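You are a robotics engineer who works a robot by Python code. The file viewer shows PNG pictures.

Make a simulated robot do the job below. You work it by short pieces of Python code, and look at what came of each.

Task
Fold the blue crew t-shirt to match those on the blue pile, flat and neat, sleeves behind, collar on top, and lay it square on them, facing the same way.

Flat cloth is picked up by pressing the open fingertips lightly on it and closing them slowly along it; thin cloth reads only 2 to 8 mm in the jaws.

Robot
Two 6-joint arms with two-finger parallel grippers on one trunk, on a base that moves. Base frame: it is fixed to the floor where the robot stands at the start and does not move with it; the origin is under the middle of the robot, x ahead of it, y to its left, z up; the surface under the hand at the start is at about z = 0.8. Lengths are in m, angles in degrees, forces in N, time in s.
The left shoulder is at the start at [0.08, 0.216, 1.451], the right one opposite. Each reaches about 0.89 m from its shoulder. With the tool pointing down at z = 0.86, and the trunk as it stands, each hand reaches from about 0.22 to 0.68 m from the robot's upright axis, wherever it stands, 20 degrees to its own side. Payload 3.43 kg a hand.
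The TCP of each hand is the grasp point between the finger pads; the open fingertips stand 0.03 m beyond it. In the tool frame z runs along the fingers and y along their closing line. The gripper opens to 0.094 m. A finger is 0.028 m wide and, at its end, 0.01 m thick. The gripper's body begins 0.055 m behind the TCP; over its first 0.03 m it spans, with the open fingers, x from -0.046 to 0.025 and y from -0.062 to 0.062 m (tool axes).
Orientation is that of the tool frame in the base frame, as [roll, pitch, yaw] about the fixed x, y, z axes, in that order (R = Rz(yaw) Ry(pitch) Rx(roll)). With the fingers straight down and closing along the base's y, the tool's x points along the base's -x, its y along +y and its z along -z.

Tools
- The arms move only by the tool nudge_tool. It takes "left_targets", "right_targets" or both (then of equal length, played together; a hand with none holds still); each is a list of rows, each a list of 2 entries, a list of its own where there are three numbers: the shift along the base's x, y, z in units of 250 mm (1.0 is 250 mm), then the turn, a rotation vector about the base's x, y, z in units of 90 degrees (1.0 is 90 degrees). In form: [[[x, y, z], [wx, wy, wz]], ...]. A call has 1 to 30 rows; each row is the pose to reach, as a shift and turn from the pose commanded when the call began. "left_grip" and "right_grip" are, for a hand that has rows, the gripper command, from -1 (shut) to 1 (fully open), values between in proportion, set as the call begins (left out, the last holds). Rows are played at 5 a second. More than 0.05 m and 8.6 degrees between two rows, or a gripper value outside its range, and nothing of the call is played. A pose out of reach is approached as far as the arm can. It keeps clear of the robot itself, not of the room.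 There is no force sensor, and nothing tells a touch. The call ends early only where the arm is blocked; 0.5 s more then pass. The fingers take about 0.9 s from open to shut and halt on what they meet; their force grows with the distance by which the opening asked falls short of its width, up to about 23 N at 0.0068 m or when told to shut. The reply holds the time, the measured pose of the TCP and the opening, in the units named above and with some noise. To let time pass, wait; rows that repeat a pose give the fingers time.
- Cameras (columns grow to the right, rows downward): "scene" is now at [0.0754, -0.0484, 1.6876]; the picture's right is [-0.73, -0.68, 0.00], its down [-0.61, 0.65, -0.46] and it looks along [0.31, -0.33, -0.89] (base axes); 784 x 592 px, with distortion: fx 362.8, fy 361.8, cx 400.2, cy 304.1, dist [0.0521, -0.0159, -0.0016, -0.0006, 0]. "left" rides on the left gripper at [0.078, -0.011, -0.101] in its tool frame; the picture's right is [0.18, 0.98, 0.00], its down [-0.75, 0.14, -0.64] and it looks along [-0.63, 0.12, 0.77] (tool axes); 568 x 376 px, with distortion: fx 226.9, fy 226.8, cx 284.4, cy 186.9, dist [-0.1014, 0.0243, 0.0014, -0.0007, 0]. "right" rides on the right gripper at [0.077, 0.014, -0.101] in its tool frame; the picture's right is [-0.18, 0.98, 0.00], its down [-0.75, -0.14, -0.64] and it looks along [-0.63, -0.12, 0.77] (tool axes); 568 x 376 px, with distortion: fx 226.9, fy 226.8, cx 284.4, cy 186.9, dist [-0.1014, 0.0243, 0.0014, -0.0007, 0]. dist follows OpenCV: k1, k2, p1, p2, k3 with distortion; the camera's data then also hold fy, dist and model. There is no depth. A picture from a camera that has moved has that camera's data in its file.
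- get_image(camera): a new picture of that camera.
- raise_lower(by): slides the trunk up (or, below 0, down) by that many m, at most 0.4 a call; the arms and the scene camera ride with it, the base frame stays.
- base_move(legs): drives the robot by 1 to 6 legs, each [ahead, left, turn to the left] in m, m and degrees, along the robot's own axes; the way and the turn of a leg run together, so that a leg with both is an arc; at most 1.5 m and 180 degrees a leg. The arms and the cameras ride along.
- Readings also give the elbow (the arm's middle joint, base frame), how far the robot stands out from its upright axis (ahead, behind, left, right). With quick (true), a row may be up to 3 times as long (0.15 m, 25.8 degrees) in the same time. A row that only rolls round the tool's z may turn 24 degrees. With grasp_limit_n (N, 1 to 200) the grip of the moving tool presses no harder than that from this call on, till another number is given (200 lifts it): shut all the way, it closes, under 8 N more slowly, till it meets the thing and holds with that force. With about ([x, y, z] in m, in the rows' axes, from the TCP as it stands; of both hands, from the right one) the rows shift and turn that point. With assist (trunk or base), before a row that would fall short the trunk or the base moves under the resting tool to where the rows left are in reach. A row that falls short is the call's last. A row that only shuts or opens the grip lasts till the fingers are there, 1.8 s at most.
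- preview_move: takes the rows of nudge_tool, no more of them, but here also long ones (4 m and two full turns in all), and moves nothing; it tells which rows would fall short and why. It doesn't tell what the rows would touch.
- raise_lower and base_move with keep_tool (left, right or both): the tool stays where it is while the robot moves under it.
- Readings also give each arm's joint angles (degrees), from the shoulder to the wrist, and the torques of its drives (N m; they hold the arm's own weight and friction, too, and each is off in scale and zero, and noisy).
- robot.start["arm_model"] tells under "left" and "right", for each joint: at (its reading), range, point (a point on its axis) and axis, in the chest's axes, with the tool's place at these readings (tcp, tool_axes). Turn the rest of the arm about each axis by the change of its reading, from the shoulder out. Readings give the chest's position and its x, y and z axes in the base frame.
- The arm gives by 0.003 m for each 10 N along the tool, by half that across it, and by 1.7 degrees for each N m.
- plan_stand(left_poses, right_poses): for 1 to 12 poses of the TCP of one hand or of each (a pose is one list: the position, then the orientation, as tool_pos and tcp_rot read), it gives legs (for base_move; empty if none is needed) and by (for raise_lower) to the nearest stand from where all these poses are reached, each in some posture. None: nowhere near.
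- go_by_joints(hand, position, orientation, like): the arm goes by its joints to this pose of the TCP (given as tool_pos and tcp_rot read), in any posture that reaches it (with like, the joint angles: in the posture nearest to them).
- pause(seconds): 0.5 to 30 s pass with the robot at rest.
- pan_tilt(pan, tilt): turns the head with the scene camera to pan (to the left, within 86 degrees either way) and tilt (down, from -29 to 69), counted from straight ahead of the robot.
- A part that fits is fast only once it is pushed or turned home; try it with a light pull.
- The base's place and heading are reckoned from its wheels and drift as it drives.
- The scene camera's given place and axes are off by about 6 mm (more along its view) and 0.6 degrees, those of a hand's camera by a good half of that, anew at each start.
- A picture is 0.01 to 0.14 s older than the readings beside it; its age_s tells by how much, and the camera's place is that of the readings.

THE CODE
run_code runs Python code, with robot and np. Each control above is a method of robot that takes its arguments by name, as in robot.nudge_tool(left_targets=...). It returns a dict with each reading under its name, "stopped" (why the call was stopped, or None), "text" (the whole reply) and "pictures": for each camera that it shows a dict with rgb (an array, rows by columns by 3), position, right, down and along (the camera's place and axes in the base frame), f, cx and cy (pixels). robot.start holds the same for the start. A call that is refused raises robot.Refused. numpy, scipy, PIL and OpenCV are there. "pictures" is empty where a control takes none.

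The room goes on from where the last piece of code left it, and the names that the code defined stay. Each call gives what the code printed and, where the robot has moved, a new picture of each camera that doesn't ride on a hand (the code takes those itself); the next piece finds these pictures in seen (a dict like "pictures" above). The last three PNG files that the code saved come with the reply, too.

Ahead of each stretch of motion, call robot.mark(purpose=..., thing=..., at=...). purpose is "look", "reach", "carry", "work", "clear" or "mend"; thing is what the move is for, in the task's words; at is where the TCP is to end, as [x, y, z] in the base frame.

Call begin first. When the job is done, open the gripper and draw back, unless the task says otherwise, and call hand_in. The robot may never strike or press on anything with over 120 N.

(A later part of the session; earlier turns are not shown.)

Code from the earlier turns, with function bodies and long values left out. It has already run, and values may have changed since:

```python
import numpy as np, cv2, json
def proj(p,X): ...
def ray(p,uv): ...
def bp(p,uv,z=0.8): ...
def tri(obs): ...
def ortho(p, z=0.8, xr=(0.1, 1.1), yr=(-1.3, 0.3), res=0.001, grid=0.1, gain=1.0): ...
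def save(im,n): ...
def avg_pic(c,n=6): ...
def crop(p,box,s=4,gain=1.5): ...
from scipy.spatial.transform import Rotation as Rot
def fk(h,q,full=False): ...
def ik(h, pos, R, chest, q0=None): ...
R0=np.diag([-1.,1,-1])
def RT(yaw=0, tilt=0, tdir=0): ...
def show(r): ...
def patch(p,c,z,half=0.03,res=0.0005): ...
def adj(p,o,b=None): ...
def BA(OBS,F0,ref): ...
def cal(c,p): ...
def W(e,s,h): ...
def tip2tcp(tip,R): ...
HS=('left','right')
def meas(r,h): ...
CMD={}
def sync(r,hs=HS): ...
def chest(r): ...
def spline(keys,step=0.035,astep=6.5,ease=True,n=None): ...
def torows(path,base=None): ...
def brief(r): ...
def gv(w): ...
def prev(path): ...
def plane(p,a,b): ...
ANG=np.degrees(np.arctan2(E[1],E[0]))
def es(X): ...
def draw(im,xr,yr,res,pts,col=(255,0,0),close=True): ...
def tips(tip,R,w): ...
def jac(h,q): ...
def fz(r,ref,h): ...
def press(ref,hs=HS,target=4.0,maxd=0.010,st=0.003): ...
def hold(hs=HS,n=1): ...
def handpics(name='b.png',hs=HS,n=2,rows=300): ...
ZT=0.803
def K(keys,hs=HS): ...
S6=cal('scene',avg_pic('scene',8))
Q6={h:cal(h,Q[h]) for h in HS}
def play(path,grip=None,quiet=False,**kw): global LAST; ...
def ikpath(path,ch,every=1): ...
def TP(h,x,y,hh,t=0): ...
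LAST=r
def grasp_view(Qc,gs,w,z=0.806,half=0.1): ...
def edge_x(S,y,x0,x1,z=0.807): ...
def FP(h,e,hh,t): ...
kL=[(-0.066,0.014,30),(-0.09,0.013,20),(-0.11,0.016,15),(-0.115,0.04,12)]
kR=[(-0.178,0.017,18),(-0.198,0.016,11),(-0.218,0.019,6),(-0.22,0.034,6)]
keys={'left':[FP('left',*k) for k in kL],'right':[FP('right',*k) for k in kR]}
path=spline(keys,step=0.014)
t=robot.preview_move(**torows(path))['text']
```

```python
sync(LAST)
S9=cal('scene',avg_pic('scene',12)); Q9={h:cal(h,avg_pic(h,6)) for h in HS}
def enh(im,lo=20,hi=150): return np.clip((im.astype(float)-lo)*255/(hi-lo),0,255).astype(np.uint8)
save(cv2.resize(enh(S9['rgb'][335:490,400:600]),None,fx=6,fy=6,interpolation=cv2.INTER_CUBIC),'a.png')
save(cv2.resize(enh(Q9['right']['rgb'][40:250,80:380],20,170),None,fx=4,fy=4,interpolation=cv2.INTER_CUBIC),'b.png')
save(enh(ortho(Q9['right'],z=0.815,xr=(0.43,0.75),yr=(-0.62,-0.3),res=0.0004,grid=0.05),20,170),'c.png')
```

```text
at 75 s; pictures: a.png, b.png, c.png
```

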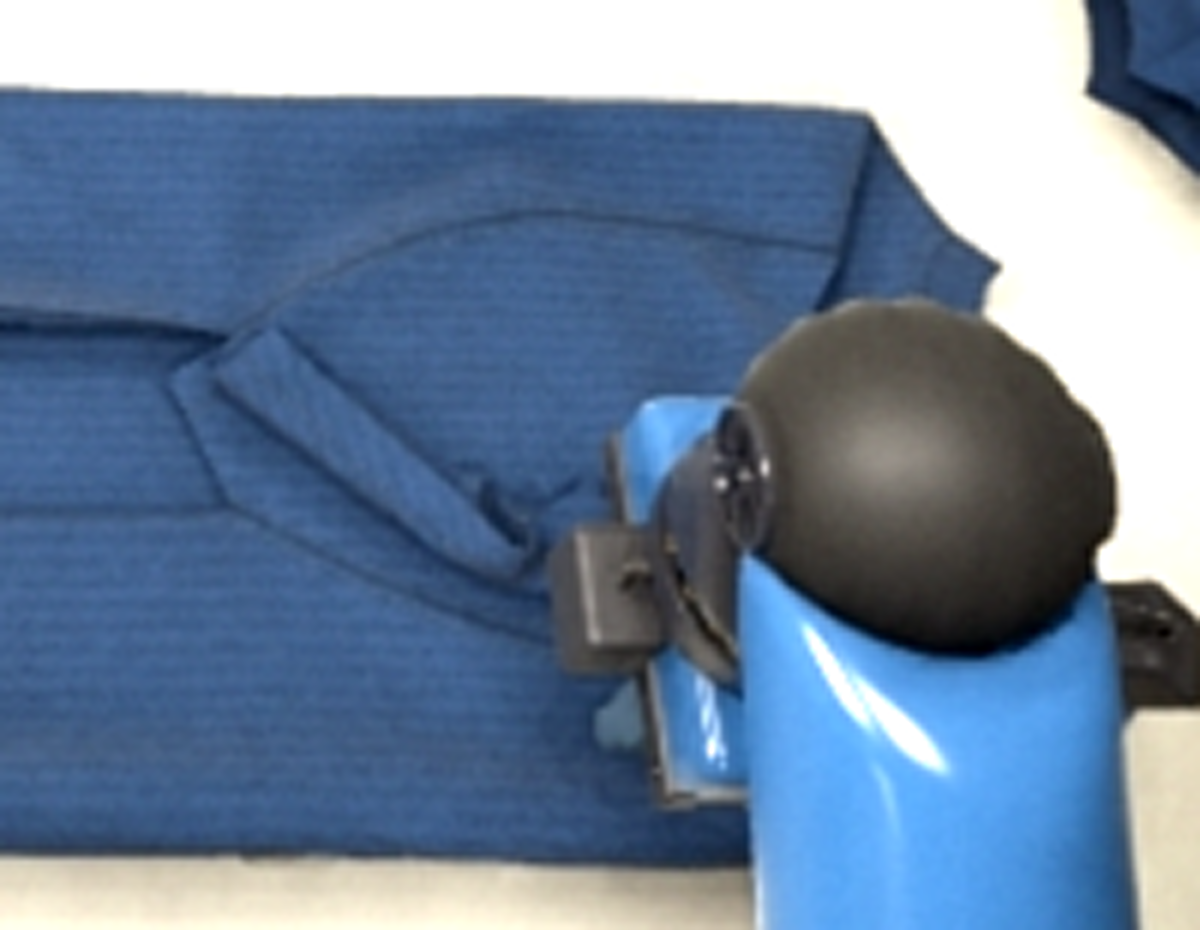

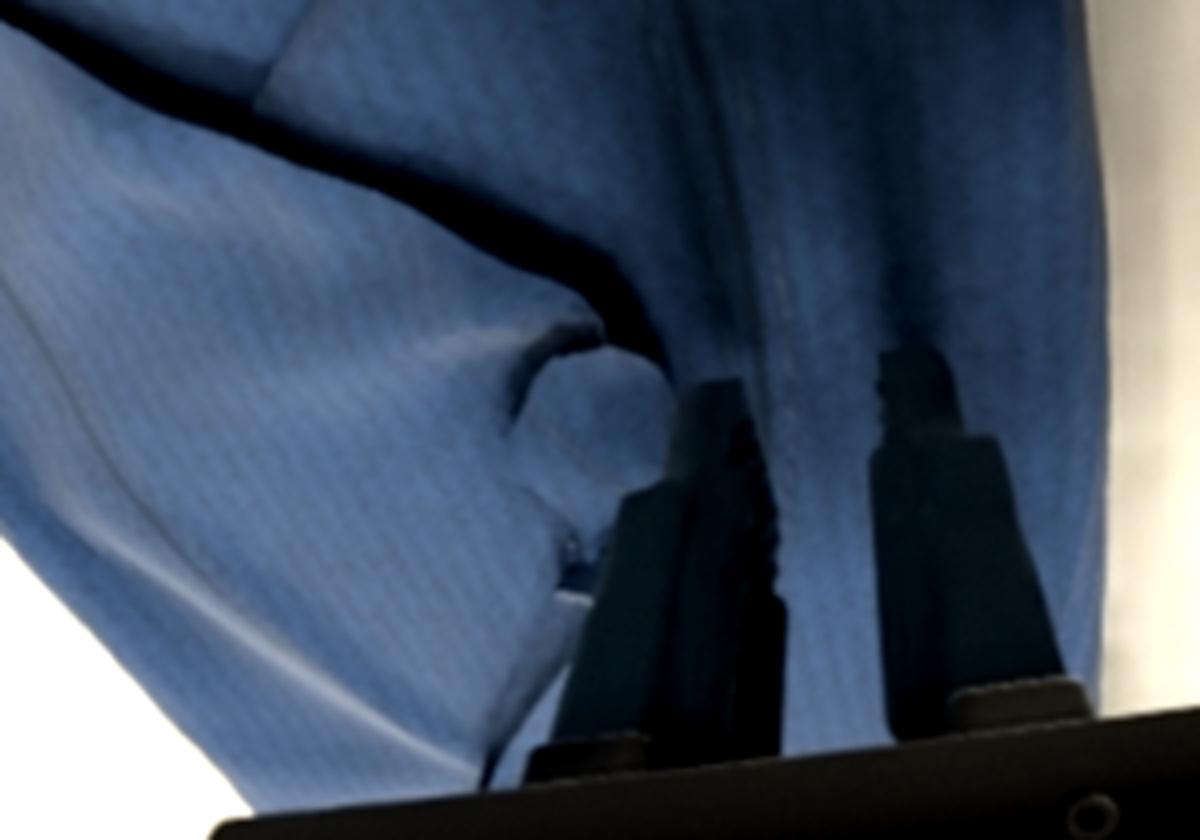

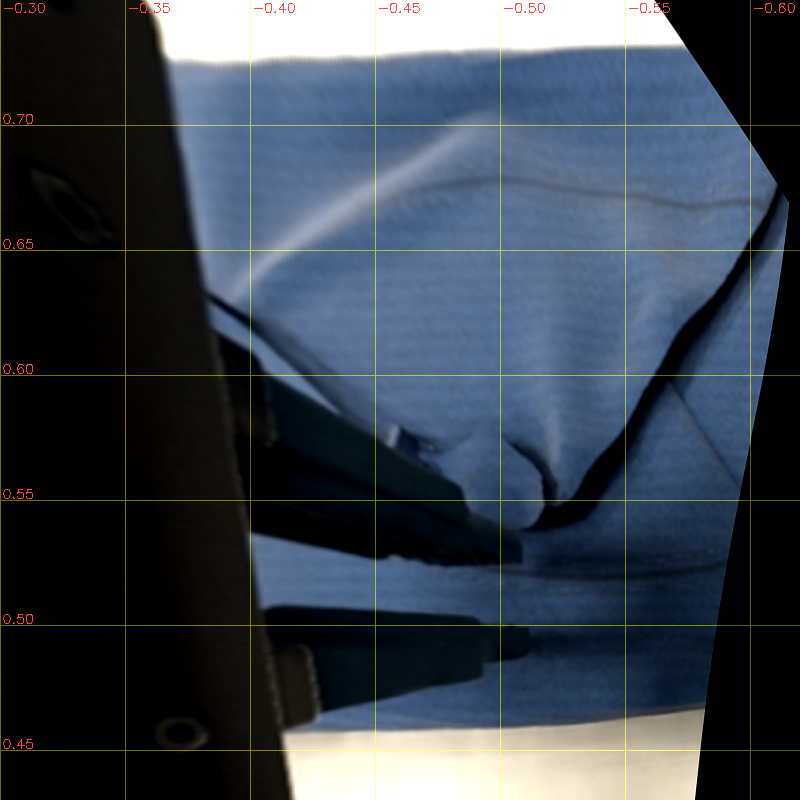

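```python
Rr=Q9['right']
print(tri([(S9,(400+485/6-.5,335+485/6-.5)),(Rr,(80+570/4-.5,40+550/4-.5))]))
print(tri([(S9,(400+835/6-.5,335+247/6-.5)),(Rr,tuple(proj(Rr,[0.668,-0.607,0.815])))]))
print(tri([(S9,(400+578/6-.5,335+483/6-.5)),(Rr,(80+512/4-.5,40+425/4-.5))]))
for z in(0.812,0.82):
    print(z,bp(S9,np.array([(277,328),(215,378),(400,530),(515,578),(530,545),(430,455),(485,485)])/6+[399.5,334.5],z).round(3)[:,:2].tolist())
# strip's free edge: intersect the two viewing planes
n1,o1=plane(S9,np.array((277,328))/6+[399.5,334.5],np.array((430,455))/6+[399.5,334.5])
for uv in[(490,765),(520,710),(560,660)]:
    d=ray(Rr,[np.array(uv)/4+[79.5,39.5]])[0]; t=(o1-Rr['position'])@n1/(d@n1); print((Rr['position']+t*d).round(4))
# armhole seam
n1,o1=plane(S9,np.array((500,212))/6+[399.5,334.5],np.array((620,214))/6+[399.5,334.5])
d=ray(Rr,[proj(Rr,[0.678,-0.5,0.815])])[0]; t=(o1-Rr['position'])@n1/(d@n1); print((Rr['position']+t*d).round(4))
```

```text
(array([ 0.57245523, -0.47143333,  0.81552152]), [array([-0.1,  0.4]), array([-0.9,  0.1])])
(array([ 0.66934743, -0.60684205,  0.8136552 ]), [array([ 0.2, -0.1]), array([1.1, 0.7])])
(array([ 0.57498265, -0.50280488,  0.81429633]), [array([-0.1,  0.5]), array([-1.3,  0.1])])
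0.812 [[0.628, -0.404], [0.608, -0.382], [0.558, -0.443], [0.544, -0.479], [0.555, -0.485], [0.584, -0.455], [0.575, -0.472]]
0.82 [[0.625, -0.403], [0.605, -0.381], [0.555, -0.441], [0.541, -0.477], [0.552, -0.483], [0.581, -0.453], [0.571, -0.471]]
[ 0.6099 -0.4139  0.8295]
[ 0.5943 -0.433   0.8276]
[ 0.5754 -0.4526  0.8306]
[ 0.6763 -0.5007  0.8162]
at 75 s; pictures: none, as the robot has not moved
```

```python
def TQ(x,y,hh,t,yaw): return tip2tcp([x,y,ZT+hh],RT(yaw,t,ANG))
kr=[(0.545,-0.502,0.05,16,78),(0.605,-0.497,0.058,18,40),(0.645,-0.492,0.036,16,8),(0.63,-0.485,0.019,15,2.5),(0.575,-0.467,0.018,13,2.5),(0.525,-0.45,0.019,9,2.5),(0.525,-0.44,0.04,12,2.5)]
kl=[(0.605,0.01,0.052,16,-75),(0.63,0.012,0.06,17,-45),(0.645,0.012,0.06,16,-20),(0.65,0.012,0.06,16,-10),(0.655,0.012,0.06,15,-2),(0.66,0.012,0.06,15,2.5),(0.66,0.012,0.06,15,2.5)]
keys={'right':[TQ(*k) for k in kr],'left':[TQ(*k) for k in kl]}
path=spline(keys,step=0.018); print(len(path['left']))
ikpath(keys,chest(LAST))
t=robot.preview_move(**torows(path))['text']; print(t)
if t.startswith('every row'):
    robot.mark(purpose="work",thing="blue crew t-shirt, smooth the cuff",at=keys['right'][-1][0].round(3).tolist())
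    r=play(path,grip=0.05)
    Q=handpics()
    S=cal('scene',avg_pic('scene',8))
    save(cv2.resize(enh(S['rgb'][335:490,400:600]),None,fx=5,fy=5,interpolation=cv2.INTER_CUBIC),'a.png')
```

```text
25
right
   [ 0.537 -0.502  0.882] 0.0 [   5.  -22.  146.   -1. -108.  -73.] [ 0.2  -0.53  0.93]
   [ 0.596 -0.497  0.89 ] 0.0 [   5.  -12.  140.   -1. -110.  -35.] [ 0.26 -0.52  0.92]
   [ 0.637 -0.492  0.868] 0.0 [   5.   -6.  130.   -1. -108.   -3.] [ 0.3  -0.52  0.92]
   [ 0.622 -0.485  0.851] 0.0 [   4.   -9.  130.   -1. -106.    4.] [ 0.28 -0.52  0.92]
   [ 0.568 -0.467  0.85 ] 0.0 [  -2.  -16.  136.   -3. -107.   10.] [ 0.24 -0.54  0.92]
   [ 0.52  -0.45   0.852] 0.0 [ -10.  -21.  140.   -3. -111.   16.] [ 0.21 -0.55  0.93]
   [ 0.519 -0.44   0.872] 0.0 [ -13.  -20.  144.   -5. -112.   19.] [ 0.22 -0.56  0.93]
left
   [0.597 0.01  0.884] 0.0 [   7.    4.  123.    5. -111.  -91.] [ 0.28 -0.08  0.92]
   [0.621 0.012 0.892] 0.0 [   7.    7.  120.    5. -111.  -60.] [ 0.3  -0.07  0.93]
   [0.637 0.012 0.892] 0.0 [   6.   10.  117.    4. -111.  -34.] [ 0.31 -0.07  0.93]
   [0.642 0.012 0.892] 0.0 [   6.   11.  116.    4. -111.  -24.] [ 0.32 -0.07  0.93]
   [0.647 0.012 0.892] 0.0 [   5.   12.  114.    4. -111.  -16.] [ 0.33 -0.07  0.93]
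   [0.652 0.012 0.892] 0.0 [   5.   13.  113.    4. -111.  -11.] [ 0.33 -0.07  0.94]
   [0.652 0.012 0.892] 0.0 [   5.   13.  113.    4. -111.  -11.] [ 0.33 -0.07  0.94]
every row is in reach
t 80.5 stopped None
  left [0.6526, 0.0118, 0.8919] [-179.8, 14.8, -177.7] gap 0.0497 q [5.1, 12.7, 0.0, 112.9, 3.8, -111.2, -11.7] tau [-0.53, 13.99, 1.48, 3.78, 0.2, 0.25, 0.17]
  right [0.5192, -0.4398, 0.8748] [179.7, 11.9, -177.7] gap 0.0497 q [-13.3, -19.9, 0.0, 144.2, -4.5, -113.0, 19.5] tau [0.82, 4.38, -1.38, 7.34, -0.05, 0.47, -0.1]
at 80 s; pictures: scene, b.png, a.png
```

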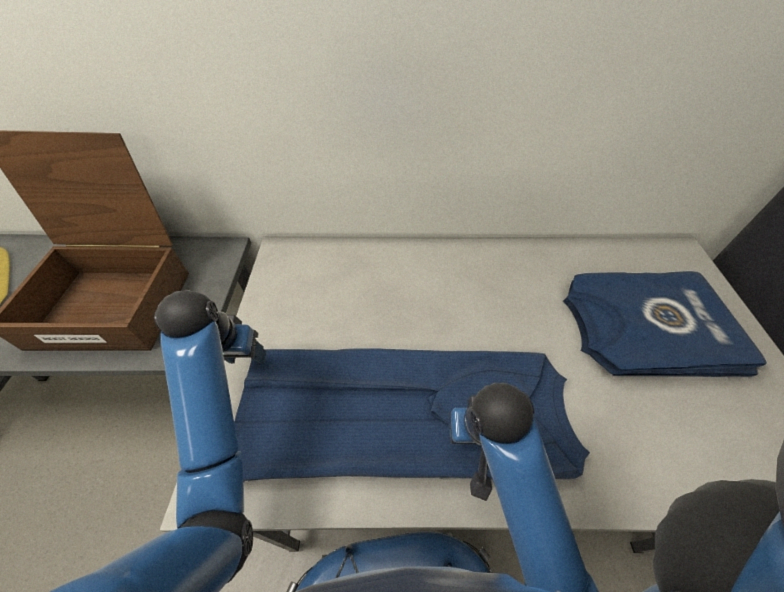

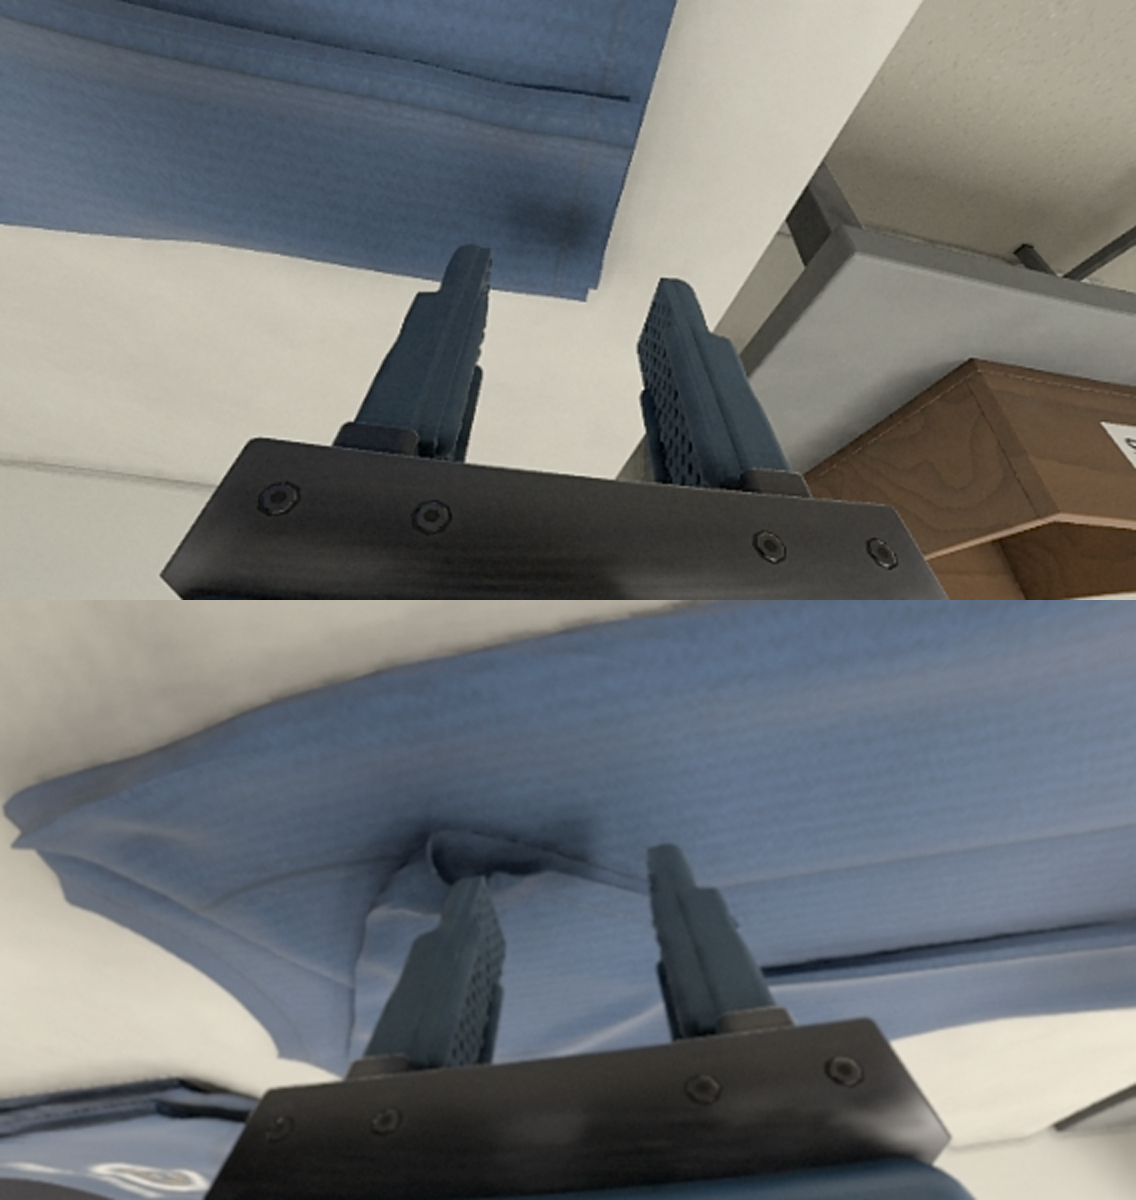

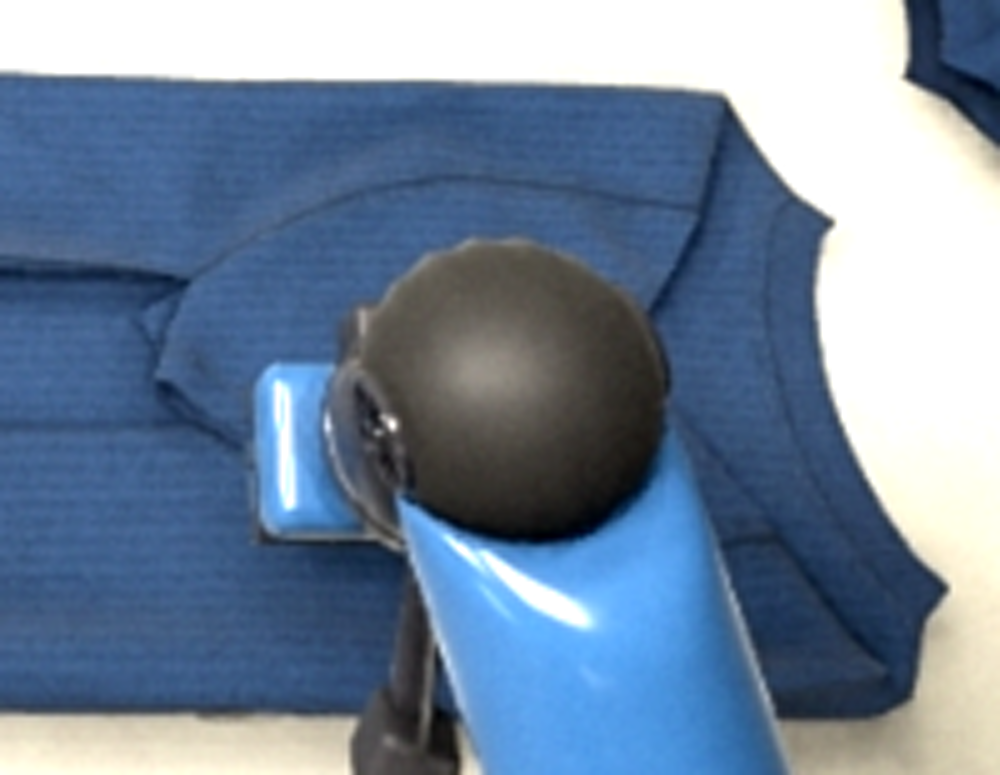

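```python
L1,L2=0.36435,0.31965
def RAB(a,b,yaw=2.5):
    return Rot.from_euler('z',yaw,degrees=True).as_matrix()@Rot.from_euler('x',b,degrees=True).as_matrix()@Rot.from_euler('y',-a,degrees=True).as_matrix()@R0
print(RAB(20,0,0)[:,2],RAB(0,20,0)[:,2])
def arm(h,tip,R,ch):
    c,s=np.cos(np.radians(ch[3])),np.sin(np.radians(ch[3])); sy=0.2157*(1 if h=='left' else -1)
    sh=np.array([ch[0]+0.0797*c-sy*s,ch[1]+0.0797*s+sy*c,ch[2]])
    w=np.array(tip)-0.235*R[:,2]; d=w-sh; D=np.linalg.norm(d); r=np.hypot(d[0],d[1]); u=np.array([d[0]/r,d[1]/r,0])
    Dc=min(D,L1+L2-1e-4)
    al=np.arccos(np.clip((L1**2+Dc**2-L2**2)/(2*L1*Dc),-1,1)); el=np.arctan2(d[2],r)-al
    e=sh+L1*(np.cos(el)*u+np.array([0,0,np.sin(el)]))
    f=(w-e)/np.linalg.norm(w-e); q6=np.degrees(np.arccos(np.clip(f@R[:,2],-1,1)))
    # elbow in chest frame
    ex=(e[0]-ch[0])*c+(e[1]-ch[1])*s; ey=(-(e[0]-ch[0])*s+(e[1]-ch[1])*c)*np.sign(sy)
    body=np.hypot(max(ex-0.02,0),max(ey-0.10,0))-0.075
    marg=min((0.672-D),(D-0.285),(112-q6)*0.004,(q6-15)*0.004,body,e[2]-0.89)
    tcp=np.array(tip)-0.03*R[:,2]
    caps=[(sh,e,0.06),(e,w,0.047),(w,tcp-0.1*R[:,2],0.047),(tcp-0.08*R[:,2]-0.01*R[:,0]+0.035*R[:,1],tcp-0.08*R[:,2]-0.01*R[:,0]-0.035*R[:,1],0.042),
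          (tcp-0.105*R[:,2]+0.085*R[:,0],tcp-0.125*R[:,2]+0.03*R[:,0],0.028),(tcp-0.05*R[:,2],np.array(tip),0.018)]
    return marg,caps,(D,q6,body)
TT=np.linspace(0,1,7)[:,None]
def pts(caps): return np.vstack([a+(b-a)*TT for a,b,_ in caps]),np.repeat([c[2] for c in caps],7)
def clear(c1,c2):
    p,r=pts(c1); q,s=pts(c2)
    return (np.linalg.norm(p[:,None]-q[None],axis=2)-r[:,None]-s[None]).min()
def clothclear(caps,t1,t2,drop):
    p,r=pts(caps[:2]); t1=np.array(t1);t2=np.array(t2); v=t2-t1; v[2]=0
    k=np.clip((p-t1)@v/(v@v),-0.15,1.15); q=t1+k[:,None]*v; q[:,2]=np.clip(p[:,2],t1[2]-drop,t1[2])
    return (np.linalg.norm(p-q,axis=1)-r).min()
def pair(tl,tr,Rl,Rr_,ch,drop=0.4):
    m1,c1,i1=arm('left',tl,Rl,ch); m2,c2,i2=arm('right',tr,Rr_,ch)
    cl=clear(c1,c2); cc=min(clothclear(c1,tl,tr,drop),clothclear(c2,tl,tr,drop))
    return min(m1,m2,cl-0.025,cc-0.02),(round(m1,3),round(m2,3),round(cl,3),round(cc,3))
def best(tl,tr,ch,al,ar,bls,brs):
    return max(((*pair(tl,tr,RAB(al,bl),RAB(ar,br),ch),bl,br) for bl in bls for br in brs),key=lambda z:z[0])
import itertools,time
t0=time.time()
def T2(y,hh,xn=0.475,xf=0.665): return [xf-0.044*y,y+0.004,ZT+hh],[xn-0.044*y,y-0.004,ZT+hh]
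for name,seq in [('start',[(0.0,0,[0],[0]),(-0.12,0.13,[-15,0],[0,15]),(-0.28,0.26,[-30,-15,0],[0,15,30])]),('end',[(-0.28,0.26,[-30,-15,0],[0,15,30]),(-0.45,0.14,[-15,0,15],[0,15,30]),(-0.59,0.02,[10],[25])])]:
    res=[]
    for bx,by,hd,cz in itertools.product((0.03,0.1,0.17),np.arange(-0.5,0.06,0.08),(-30,-15,0,15),(1.34,1.42,1.5)):
        if np.hypot(bx-0.40,by-0.04)<0.39: continue
        ch=(bx,by,cz,hd); o=[best(*T2(y,hh),ch,12,8,bl,br) for y,hh,bl,br in seq]
        res.append((round(min(z[0] for z in o),3),np.round(ch,2).tolist(),[(z[2],z[3]) for z in o]))
    res.sort(key=lambda z:-z[0]); print(name)
    for z in res[:8]: print('  ',z)
print(time.time()-t0)
```

```text
[ 0.34202014  0.         -0.93969262] [ 0.          0.34202014 -0.93969262]
start
   (np.float64(-0.017), [0.1, -0.26, 1.5, 15.0], [(0, 0), (-15, 15), (-30, 30)])
   (np.float64(-0.02), [0.03, -0.18, 1.5, 0.0], [(0, 0), (-15, 15), (-30, 30)])
   (np.float64(-0.025), [0.03, -0.26, 1.42, 15.0], [(0, 0), (-15, 15), (-30, 30)])
   (np.float64(-0.026), [0.03, -0.1, 1.5, 0.0], [(0, 0), (-15, 15), (-30, 30)])
   (np.float64(-0.032), [0.03, -0.1, 1.5, -15.0], [(0, 0), (-15, 15), (-30, 30)])
   (np.float64(-0.033), [0.03, -0.18, 1.42, 15.0], [(0, 0), (-15, 15), (-30, 30)])
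   (np.float64(-0.034), [0.03, -0.34, 1.42, 15.0], [(0, 0), (-15, 15), (-30, 30)])
   (np.float64(-0.051), [0.03, -0.1, 1.5, -30.0], [(0, 0), (-15, 15), (-30, 30)])
end
   (np.float64(-0.01), [0.03, -0.42, 1.42, -30.0], [(-30, 30), (-15, 30), (10, 25)])
   (np.float64(-0.01), [0.1, -0.42, 1.42, -15.0], [(-30, 30), (-15, 30), (10, 25)])
   (np.float64(-0.01), [0.1, -0.34, 1.42, -30.0], [(-30, 30), (-15, 30), (10, 25)])
   (np.float64(-0.01), [0.17, -0.34, 1.42, -30.0], [(-30, 15), (-15, 30), (10, 25)])
   (np.float64(-0.013), [0.17, -0.5, 1.42, 0.0], [(-30, 30), (-15, 30), (10, 25)])
   (np.float64(-0.013), [0.17, -0.5, 1.42, 15.0], [(-30, 30), (-15, 30), (10, 25)])
   (np.float64(-0.013), [0.17, -0.42, 1.42, -15.0], [(-30, 30), (-15, 30), (10, 25)])
   (np.float64(-0.014), [0.1, -0.5, 1.42, 0.0], [(-30, 30), (-15, 30), (10, 25)])
1.4477691650390625
at 80 s; pictures: none, as the robot has not moved
```

```python
from scipy.optimize import minimize
def margins(tl,tr,Rl,Rr_,ch,drop=0.4):
    m1,c1,i1=arm('left',tl,Rl,ch); m2,c2,i2=arm('right',tr,Rr_,ch)
    return [m1,m2,clear(c1,c2)-0.02,min(clothclear(c1,tl,tr,drop),clothclear(c2,tl,tr,drop))-0.02]
def basem(ch): return [np.hypot(ch[0]-0.40,ch[1]-0.04)-0.39,(0.36-0.04*(ch[1]-0.085)-ch[0])-0.175,ch[1]+0.80]
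def smin(m,k=300): m=np.array(m); return m.min()-np.log(np.exp(-k*(m-m.min())).sum())/k
def solve(seq,swap,nst,tries=4,seed=0,amax=20,T=T2):
    # seq rows: y,h,stand index,(bl range),(br range)
    lb=[-0.1,-0.8,1.24,-50]*nst+[-5,-5]; ub=[0.22,0.2,1.5,40]*nst+[amax,amax]
    for s in seq: lb+=[s[3][0],s[4][0]]; ub+=[s[3][1],s[4][1]]
    lb=np.array(lb,float); ub=np.array(ub,float)
    def ev(u):
        x=lb+(ub-lb)*np.clip(u,0,1); M=[]
        for i,s in enumerate(seq):
            tf,tn=T(s[0],s[1]); tl,tr=(tn,tf) if swap else (tf,tn); k=4*nst+2+2*i
            M.append(margins(tl,tr,RAB(x[4*nst],x[k]),RAB(x[4*nst+1],x[k+1]),x[4*s[2]:4*s[2]+4]))
        B=sum([basem(x[4*j:4*j+4]) for j in range(nst)],[])
        return x,np.array(M),B
    def f(u):
        x,M,B=ev(u); return -100*smin(np.r_[M.ravel(),np.array(B)+0.02])
    rs=np.random.RandomState(seed); out=[]
    for t in range(tries):
        u0=rs.uniform(0.3,0.7,len(lb)); s=minimize(f,u0,method='L-BFGS-B',bounds=[(0,1)]*len(lb),options=dict(maxiter=50,eps=1e-4))
        out.append((s.fun,s.x))
    out.sort(key=lambda z:z[0]); x,M,B=ev(out[0][1])
    print('stands',x[:4*nst].reshape(-1,4).round(2).tolist(),'a',x[4*nst:4*nst+2].round(),'b',x[4*nst+2:].reshape(-1,2).round().tolist()); print(M.round(3).tolist(),np.round(B,3))
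    return x
t0=time.time(); Wd=(-45,45)
for swap in(False,True):
    print('swap',swap,'one stand')
    solve([(0,0,0,(0,0),(0,0)),(-0.14,0.14,0,Wd,Wd),(-0.3,0.22,0,Wd,Wd),(-0.46,0.14,0,Wd,Wd),(-0.59,0.02,0,(0,40),(0,40))],swap,1,3)
    print('two stands')
    solve([(0,0,0,(0,0),(0,0)),(-0.14,0.14,0,Wd,Wd),(-0.26,0.23,0,Wd,Wd),(-0.26,0.23,1,Wd,Wd),(-0.46,0.14,1,Wd,Wd),(-0.59,0.02,1,(10,40),(10,40))],swap,2,3)
print(time.time()-t0)
```

```text
swap False one stand
stands [[0.15, -0.43, 1.31, 5.73]] a [20. 18.] b [[0.0, 0.0], [45.0, -7.0], [-4.0, 45.0], [-5.0, 18.0], [8.0, 13.0]]
[[0.076, -0.034, -0.037, 0.137], [0.054, 0.0, -0.032, 0.066], [-0.031, -0.011, -0.011, -0.002], [0.041, -0.032, -0.009, 0.096], [0.034, 0.018, -0.0, 0.154]] [0.141 0.053 0.371]
two stands
stands [[0.12, -0.43, 1.25, 7.25], [-0.05, -0.62, 1.25, 7.95]] a [16. 19.] b [[0.0, 0.0], [39.0, 12.0], [-31.0, 40.0], [-27.0, 30.0], [-41.0, 5.0], [16.0, 23.0]]
[[0.034, -0.014, -0.04, 0.111], [0.014, 0.009, -0.043, 0.048], [-0.037, 0.002, 0.02, 0.023], [0.018, 0.091, -0.037, 0.082], [0.036, 0.012, 0.003, 0.125], [-0.041, 0.01, 0.007, 0.159]] [0.155 0.082 0.37  0.408 0.265 0.182]
swap True one stand
stands [[0.2, -0.29, 1.36, 1.71]] a [11. 11.] b [[0.0, 0.0], [11.0, -3.0], [-19.0, 13.0], [-10.0, 41.0], [15.0, 0.0]]
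[[-0.015, -0.017, 0.001, 0.163], [-0.027, 0.03, -0.018, 0.125], [-0.029, -0.024, -0.001, 0.063], [0.024, 0.023, -0.026, 0.057], [-0.012, 0.092, -0.034, 0.136]] [-0.002 -0.001  0.506]
two stands
stands [[0.07, -0.21, 1.46, 40.0], [0.1, -0.73, 1.5, 30.59]] a [20. 11.] b [[0.0, 0.0], [-19.0, 26.0], [-45.0, 45.0], [-43.0, 45.0], [-9.0, 24.0], [26.0, 26.0]]
[[0.066, 0.03, 0.02, 0.16], [0.052, 0.106, 0.032, 0.157], [0.05, 0.035, 0.034, 0.074], [0.034, 0.021, 0.077, 0.148], [0.066, 0.076, 0.024, 0.16], [0.042, 0.047, 0.02, 0.16]] [0.024 0.13  0.594 0.432 0.115 0.074]
41.22019124031067
at 80 s; pictures: none, as the robot has not moved
```

```python
def solve2(seq,seeds,swap=False,amax=(20,20),hdr=(-60,0),samez=False,reg=None,iters=80):
    # seq rows: (tip far, tip near, stand index,(bl range),(br range))
    nst=len(seeds)
    lb=[-0.1,-0.85,1.22,hdr[0]]*nst+[0,0]; ub=[0.22,0.3,1.5,hdr[1]]*nst+list(amax)
    x0=list(np.ravel(seeds))+[12,10]
    for s in seq: lb+=[s[3][0],s[4][0]]; ub+=[s[3][1]+1e-6,s[4][1]+1e-6]; x0+=[np.mean(s[3]),np.mean(s[4])]
    lb=np.array(lb,float); ub=np.array(ub,float)
    def ev(u):
        x=lb+(ub-lb)*np.clip(u,0,1); M=[]
        if samez: x[2:4*nst:4]=x[2]
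        for i,s in enumerate(seq):
            tl,tr=(s[1],s[0]) if swap else (s[0],s[1]); k=4*nst+2+2*i
            M.append(margins(tl,tr,RAB(x[4*nst],x[k]),RAB(x[4*nst+1],x[k+1]),x[4*s[2]:4*s[2]+4]))
        B=sum([basem(x[4*j:4*j+4]) for j in range(nst)],[])
        return x,np.array(M),B
    def f(u):
        x,M,B=ev(u); return -100*smin(np.r_[M.ravel(),np.array(B)+0.02,0.03])+(reg(x) if reg else 0)
    s=minimize(f,(np.array(x0)-lb)/(ub-lb),method='L-BFGS-B',bounds=[(0,1)]*len(lb),options=dict(maxiter=iters,eps=1e-4))
    x,M,B=ev(s.x)
    print('stands',x[:4*nst].reshape(-1,4).round(2).tolist(),'a',x[4*nst:4*nst+2].round(),'b',x[4*nst+2:].reshape(-1,2).round().tolist()); print(M.round(3).tolist(),np.round(B,3))
    return x
Z=(0,0); BL=(-40,0); BR=(0,40)
seqP=[(*T2(0,0),0,Z,Z),(*T2(-0.14,0.14),0,BL,(-20,20)),(*T2(-0.26,0.23),0,BL,(-10,40)),(*T2(-0.26,0.23),1,BL,(-10,40)),(*T2(-0.46,0.14),1,(-20,20),BR),(*T2(-0.59,0.02),1,(10,40),(10,40))]
x=solve2(seqP,[(0.03,0.15,1.42,-35),(0.1,-0.3,1.42,-35)],samez=True,reg=lambda x:2*np.hypot(x[0]-x[4],x[1]-x[5]))
print('one stand')
x=solve2([s[:2]+(0,)+s[3:] for s in seqP],[(0.08,-0.1,1.35,-30)])
print('fold-end grasp + lift')
def T3(y,hh,dx=0): return [0.695+dx,y+0.004,ZT+hh],[0.49+dx,y-0.004,ZT+hh]
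x=solve2([(*T3(-0.32,0),0,Z,Z),(*T3(-0.42,0.15,0.03),0,BL,(-20,20)),(*T3(-0.52,0.39,0.08),0,(-50,0),(-30,45))],[(0.08,-0.12,1.42,-35)],amax=(25,25))
print('lay down')
def T4(y,hh): d=-0.07*(y+1.04); return [0.935+d,y+0.007,ZT+hh],[0.73+d,y-0.007,ZT+hh]
seqD=[(*T4(-0.65,0.39),0,(-50,0),(-30,45)),(*T4(-0.85,0.23),0,(-50,0),(-30,45)),(*T4(-1.04,0.07),0,(-20,20),(0,40))]
x=solve2(seqD,[(0.18,-0.6,1.35,-40)],amax=(30,30))
seqD=[(*T4(-0.65,0.39),0,(-50,0),(-30,45)),(*T4(-0.85,0.23),0,(-50,0),(-30,45)),(*T4(-0.85,0.23),1,(-50,0),(-30,45)),(*T4(-1.04,0.07),1,(0,20),(0,40))]
x=solve2(seqD,[(0.18,-0.5,1.35,-40),(0.18,-0.7,1.3,-40)],amax=(25,25))
```

```text
stands [[0.0, 0.07, 1.45, -31.65], [0.18, -0.29, 1.45, -44.57]] a [ 9. 20.] b [[0.0, 0.0], [-21.0, 1.0], [-22.0, 16.0], [-40.0, 40.0], [-1.0, 21.0], [10.0, 25.0]]
[[0.028, 0.044, 0.023, 0.16], [0.076, 0.099, 0.023, 0.16], [0.045, 0.063, 0.029, 0.154], [0.019, 0.038, 0.024, 0.058], [0.058, 0.054, 0.023, 0.153], [0.019, 0.09, 0.023, 0.16]] [0.007 0.181 0.873 0.007 0.024 0.512]
one stand
stands [[0.13, -0.3, 1.32, -43.78]] a [14. 10.] b [[0.0, 0.0], [-21.0, 5.0], [-20.0, 15.0], [-20.0, 15.0], [-0.0, 20.0], [20.0, 25.0]]
[[0.069, -0.048, -0.077, 0.144], [-0.028, 0.007, -0.082, -0.006], [-0.073, -0.027, -0.016, -0.005], [-0.073, -0.027, -0.016, -0.005], [-0.013, -0.001, -0.005, 0.092], [0.048, 0.055, -0.006, 0.15]] [0.042 0.069 0.502]
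fold-end grasp + lift
stands [[0.02, -0.14, 1.37, -46.25]] a [ 4. 25.] b [[0.0, 0.0], [-20.0, 0.0], [-39.0, -30.0]]
[[0.053, 0.081, 0.051, 0.157], [0.084, 0.115, 0.06, 0.157], [0.06, 0.06, 0.061, 0.151]] [0.033 0.175 0.657]
lay down
stands [[0.19, -0.78, 1.39, -34.2]] a [29. 26.] b [[-50.0, 45.0], [-40.0, 37.0], [-20.0, 35.0]]
[[0.035, 0.105, 0.038, 0.05], [0.148, 0.117, 0.038, 0.126], [0.037, 0.044, 0.037, 0.14]] [0.453 0.025 0.023]
stands [[0.16, -0.63, 1.49, -38.68], [0.19, -0.77, 1.27, -43.86]] a [15. 25.] b [[-50.0, 38.0], [-46.0, 20.0], [-50.0, 41.0], [0.0, 40.0]]
[[0.067, 0.109, 0.077, 0.112], [0.066, 0.073, 0.066, 0.156], [0.047, 0.07, 0.077, 0.12], [0.048, 0.05, 0.044, 0.153]] [0.323 0.056 0.169 0.446 0.028 0.03 ]
at 80 s; pictures: none, as the robot has not moved
```

```python
def T2(y,hh): return [0.672-0.044*y,y+0.0045,ZT+hh],[0.472-0.044*y,y-0.0045,ZT+hh]
def chk(seq,al,ar):
    for y,hh,ch,bl,br in seq:
        tl,tr=T2(y,hh); print(y,hh,np.round(margins(tl,tr,RAB(al,bl),RAB(ar,br),ch),3),np.round(arm('left',tl,RAB(al,bl),ch)[2],2),np.round(arm('right',tr,RAB(ar,br),ch)[2],2))
out=[]
for bl,br in[(-25,20),(-30,25),(-30,15),(-38,25)]:
    seqP=[(*T2(-0.005,0),0,Z,Z),(*T2(-0.13,0.13),0,(-30,0),(0,20)),(*T2(-0.27,0.245),0,(bl,bl),(br,br)),(*T2(-0.27,0.245),1,(bl,bl),(br,br)),(*T2(-0.43,0.15),1,(-20,20),BR),(*T2(-0.565,0.03),1,(10,40),(15,40))]
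    x=solve2(seqP,[(0.0,0.07,1.45,-35),(0.14,-0.27,1.45,-40)],samez=True,amax=(10,14),reg=lambda x:1.5*np.hypot(x[0]-x[4],x[1]-x[5])+0.02*abs(x[3]-x[7]))
```

```text
stands [[0.01, 0.11, 1.45, -32.69], [0.2, -0.29, 1.45, -32.69]] a [10. 14.] b [[0.0, 0.0], [-16.0, 10.0], [-25.0, 20.0], [-25.0, 20.0], [-0.0, 20.0], [10.0, 27.0]]
[[0.022, 0.049, 0.02, 0.163], [0.06, 0.105, 0.021, 0.163], [0.035, 0.03, 0.033, 0.148], [0.017, 0.033, 0.015, 0.073], [0.049, 0.058, 0.02, 0.148], [0.017, 0.066, 0.02, 0.163]] [ 0.003  0.171  0.91  -0.002  0.004  0.51 ]
stands [[0.01, 0.12, 1.46, -37.85], [0.19, -0.29, 1.46, -37.85]] a [ 9. 14.] b [[0.0, 0.0], [-16.0, 10.0], [-30.0, 25.0], [-30.0, 25.0], [-1.0, 21.0], [10.0, 27.0]]
[[0.025, 0.031, 0.023, 0.163], [0.066, 0.102, 0.023, 0.163], [0.052, 0.043, 0.045, 0.152], [0.02, 0.034, 0.02, 0.067], [0.052, 0.054, 0.022, 0.15], [0.021, 0.081, 0.022, 0.163]] [0.005 0.171 0.919 0.002 0.014 0.512]
stands [[0.01, 0.12, 1.44, -31.53], [0.19, -0.29, 1.44, -31.53]] a [10. 14.] b [[0.0, 0.0], [-15.0, 10.0], [-30.0, 15.0], [-30.0, 15.0], [-0.0, 20.0], [10.0, 28.0]]
[[0.022, 0.06, 0.02, 0.163], [0.057, 0.097, 0.021, 0.163], [0.038, 0.024, 0.033, 0.145], [0.018, 0.023, 0.016, 0.075], [0.043, 0.057, 0.02, 0.145], [0.017, 0.065, 0.02, 0.163]] [ 0.005  0.171  0.916 -0.001  0.006  0.511]
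stands [[0.01, 0.12, 1.45, -37.99], [0.18, -0.29, 1.45, -37.99]] a [ 8. 14.] b [[0.0, 0.0], [-16.0, 10.0], [-38.0, 25.0], [-38.0, 25.0], [-1.0, 21.0], [10.0, 27.0]]
[[0.025, 0.032, 0.024, 0.163], [0.065, 0.102, 0.025, 0.163], [0.062, 0.043, 0.055, 0.152], [0.022, 0.033, 0.026, 0.064], [0.049, 0.054, 0.024, 0.149], [0.023, 0.08, 0.023, 0.163]] [0.005 0.171 0.92  0.005 0.015 0.508]
at 80 s; pictures: none, as the robot has not moved
```

```python
for z in(0.1,0.2):
    X=bp(Q6['left'],np.array([(150,8),(210,12),(262,25),(300,70),(316,120),(336,320),(330,200)])/2,z)[:,:2]-[0.0367,-0.308]
    print(z,[(round(float(np.hypot(*v)),2),round(float(np.degrees(np.arctan2(v[1],v[0]))))) for v in X])
    X=bp(Q6['right'],np.array([(1008,35),(940,32),(872,55),(835,125),(802,325),(815,370)])/2,z)[:,:2]-[0.0367,-0.308]
    print(z,[(round(float(np.hypot(*v)),2),round(float(np.degrees(np.arctan2(v[1],v[0]))))) for v in X])
print(tri([(S6,(289,523)),(S9,(296,550))]),tri([(S6,(590,463)),(S9,(636,552))]))
save(np.hstack([crop(S6,(150,430,350,590),3),crop(S6,(540,380,740,540),3)]),'a.png')
```

```text
0.1 [(0.3, 86), (0.32, 73), (0.34, 62), (0.32, 50), (0.28, 38), (0.32, -46), (0.24, 9)]
0.1 [(0.29, -86), (0.31, -71), (0.33, -56), (0.28, -38), (0.32, 47), (0.4, 65)]
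0.2 [(0.31, 79), (0.33, 69), (0.36, 60), (0.34, 50), (0.31, 40), (0.29, -34), (0.26, 17)]
0.2 [(0.3, -79), (0.33, -67), (0.35, -54), (0.31, -40), (0.28, 35), (0.33, 56)]
(array([0.39262021, 0.0353807 , 0.01983603]), [array([ 0.1, -0. ]), array([-0.1, -0. ])]) (array([ 0.44692311, -1.13567048, -0.01759449]), [array([ 0.3, -0.1]), array([-0.4,  0. ])])
at 80 s; pictures: a.png
```

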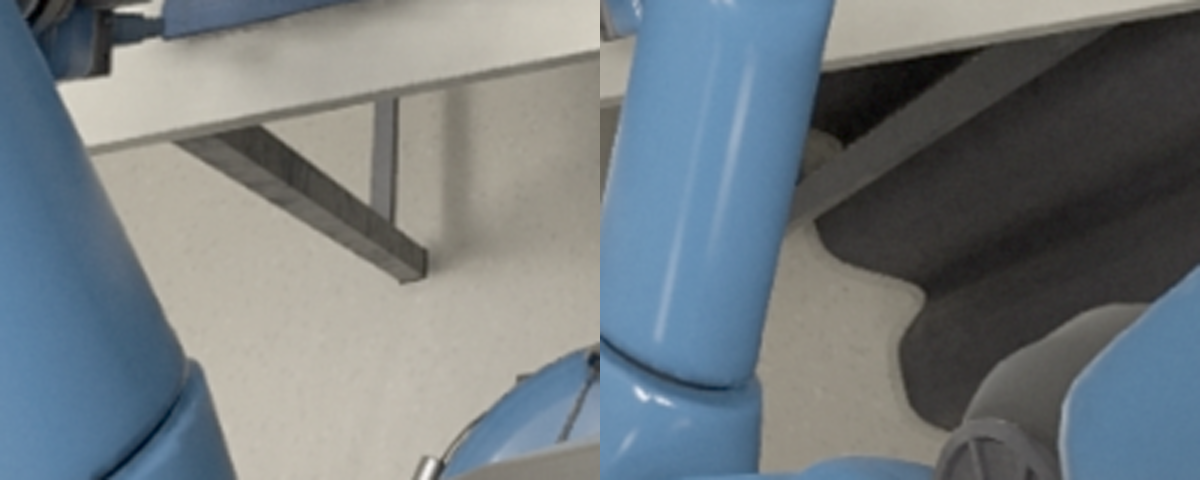

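```python
def legs_to(wps,r=None):
    x,y,_,hd=chest(r or LAST); L=[]
    for X,Y,H in wps:
        t=H-hd; a=np.radians(hd+t/2); d=np.array([X-x,Y-y])/np.sinc(np.radians(t)/2/np.pi)
        L.append([round(float(d[0]*np.cos(a)+d[1]*np.sin(a)),4),round(float(-d[0]*np.sin(a)+d[1]*np.cos(a)),4),round(float(t),2)]); x,y,hd=X,Y,H
    return L
print('curtain foot',bp(S6,[(640,503),(648,478),(613,459),(655,522)],0.02).round(2))
robot.mark(purpose="reach",thing="blue crew t-shirt, hem",at=[0.672,0.0,0.835])
r=robot.raise_lower(by=0.165); LAST=r
r=robot.base_move(legs=legs_to([(0.0,-0.17,-13),(0.012,0.11,-36)])); show(r); LAST=r
r=robot.get_image(camera='scene'); show(r)
SA=cal('scene',avg_pic('scene',6))
save(ortho(SA,z=0.809,xr=(0.33,0.93),yr=(-0.75,0.12),res=0.0007,grid=0.05,gain=1.7),'a.png')
```

```text
curtain foot [[ 0.29 -1.23  0.02]
 [ 0.36 -1.3   0.02]
 [ 0.44 -1.21  0.02]
 [ 0.23 -1.25  0.02]]
{'stopped': None, 'clock': 87.3, 'left_tool_pos': [0.5829, -0.0181, 1.0571], 'left_tcp_rot': [-179.9, 14.7, 134.8], 'left_finger_gap': 0.0497, 'left_joint angles': [5.2, 12.7, 0.0, 113.0, 3.8, -111.2, -11.7], 'left_joint torques': [-0.56, 14.58, 1.36, 3.57, 0.08, 0.2, 0.19], 'left_elbow': [0.308, 0.168, 1.101], 'right_tool_pos': [0.1602, -0.2253, 1.0388], 'right_tcp_rot': [179.6, 11.9, 134.7], 'right_finger_gap': 0.0497, 'right_joint angles': [-13.2, -20.1, 0.0, 144.1, -4.4, -112.6, 19.4], 'right_joint torques': [0.81, 4.23, -1.39, 7.2, -0.02, 0.48, -0.1], 'right_elbow': [-0.131, -0.08, 1.093], 'trunk travel left (down, up)': [-0.778, 0.062], 'robot x, y, heading': [0.0183, 0.1045, -36.9], 'stands out': [0.56, 0.41, 0.35, 0.36], 'chest position': [0.0169, 0.1019, 1.4461], 'head pan, tilt': [-8.0, 52.1]}
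{'stopped': None, 'taken': ''}
at 87 s; pictures: scene, a.png
```

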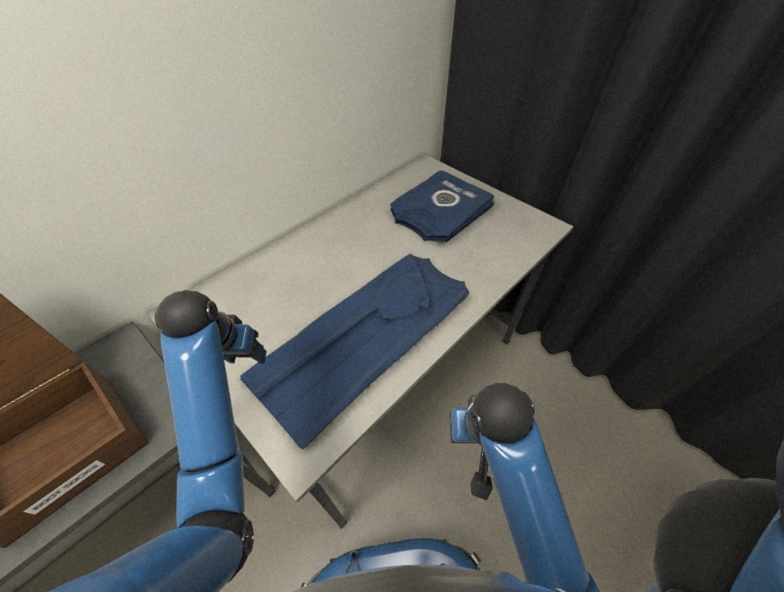

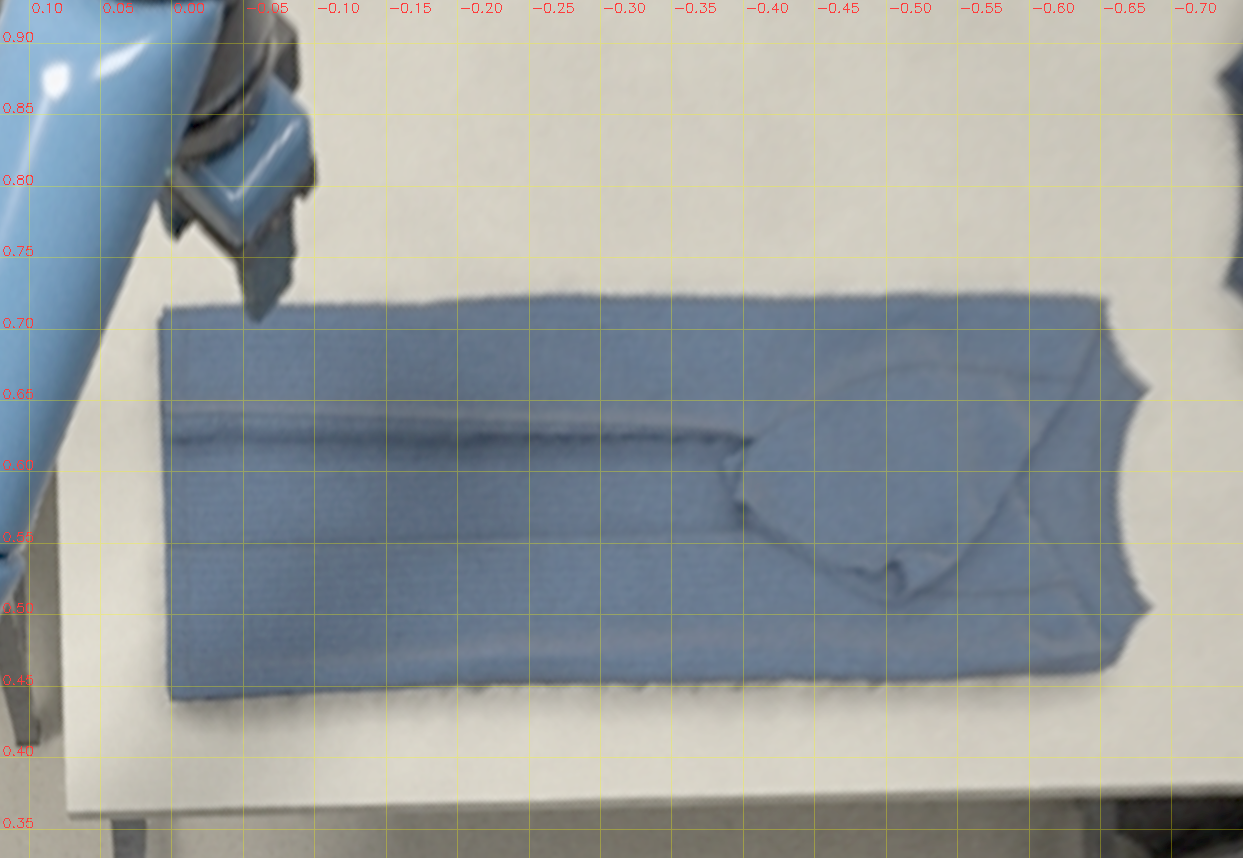

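```python
sync(LAST)
YW=1.3; AA={'left':10,'right':14}
def TB(h,x,y,hh,b=0,a=None,yaw=None): return tip2tcp([x,y,ZT+hh],RAB(AA[h] if a is None else a,b,YW if yaw is None else yaw))
def mcheck(path,ch=None,every=2):
    ch=ch or chest(LAST); n=len(next(iter(path.values()))); M=[]
    for i in range(n):
        (pl,Rl),(pr,Rr_)=[path[h][i] if h in path else CMD[h] for h in HS]
        M.append(margins(pl+0.03*Rl[:,2],pr+0.03*Rr_[:,2],Rl,Rr_,ch))
    print('margins',np.array(M).min(0).round(3),np.array(M).argmin(0))
def go(keys,step=0.035,grip=None,mark=None,astep=6.5,quiet=False,**kw):
    path=spline(keys,step=step,astep=astep); mcheck(path)
    n=len(next(iter(path.values()))); k=np.unique(np.linspace(0,n-1,min(n,30)).round().astype(int))
    t=robot.preview_move(**torows({h:[v[i] for i in k] for h,v in path.items()}))['text']
    if not t.startswith('every row'): print(t); return None
    if mark: robot.mark(purpose=mark[0],thing=mark[1],at=keys['right' if 'right' in keys else 'left'][-1][0].round(3).tolist())
    return play(path,grip=grip,quiet=quiet,**kw)
keys={'left':[TB('left',0.645,-0.02,0.13,-3,14,-20),TB('left',0.678,-0.022,0.045)],'right':[TB('right',0.36,-0.12,0.15,0,16,-18),TB('right',0.48,-0.027,0.045)]}
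r=go(keys,0.04,grip=0.044,mark=('reach','blue crew t-shirt, hem corners'))
if r:
    Q=handpics(); QA={h:cal(h,Q[h]) for h in HS}
    save(grasp_view(QA,{h:(CMD[h][0]+0.03*CMD[h][1][:,2],RT(YW)) for h in HS},0.044,z=0.81),'a.png')
```

```text
margins [0.034 0.005 0.005 0.135] [ 0  0 12  0]
t 90.5 stopped None
  left [0.6726, -0.0205, 0.8782] [179.7, 10.1, -178.8] gap 0.0436 q [6.4, 23.6, 0.0, 64.3, -5.6, -79.4, 32.3] tau [-0.37, 18.53, 1.49, 4.37, 0.07, 0.16, 0.14]
  right [0.4724, -0.0253, 0.8778] [180.0, 14.1, -178.6] gap 0.0436 q [-47.6, 20.7, 0.0, 68.2, -2.3, -74.9, 9.7] tau [0.2, 18.91, -1.43, 7.69, -0.09, 0.69, -0.03]
at 90 s; pictures: scene, b.png, a.png
```

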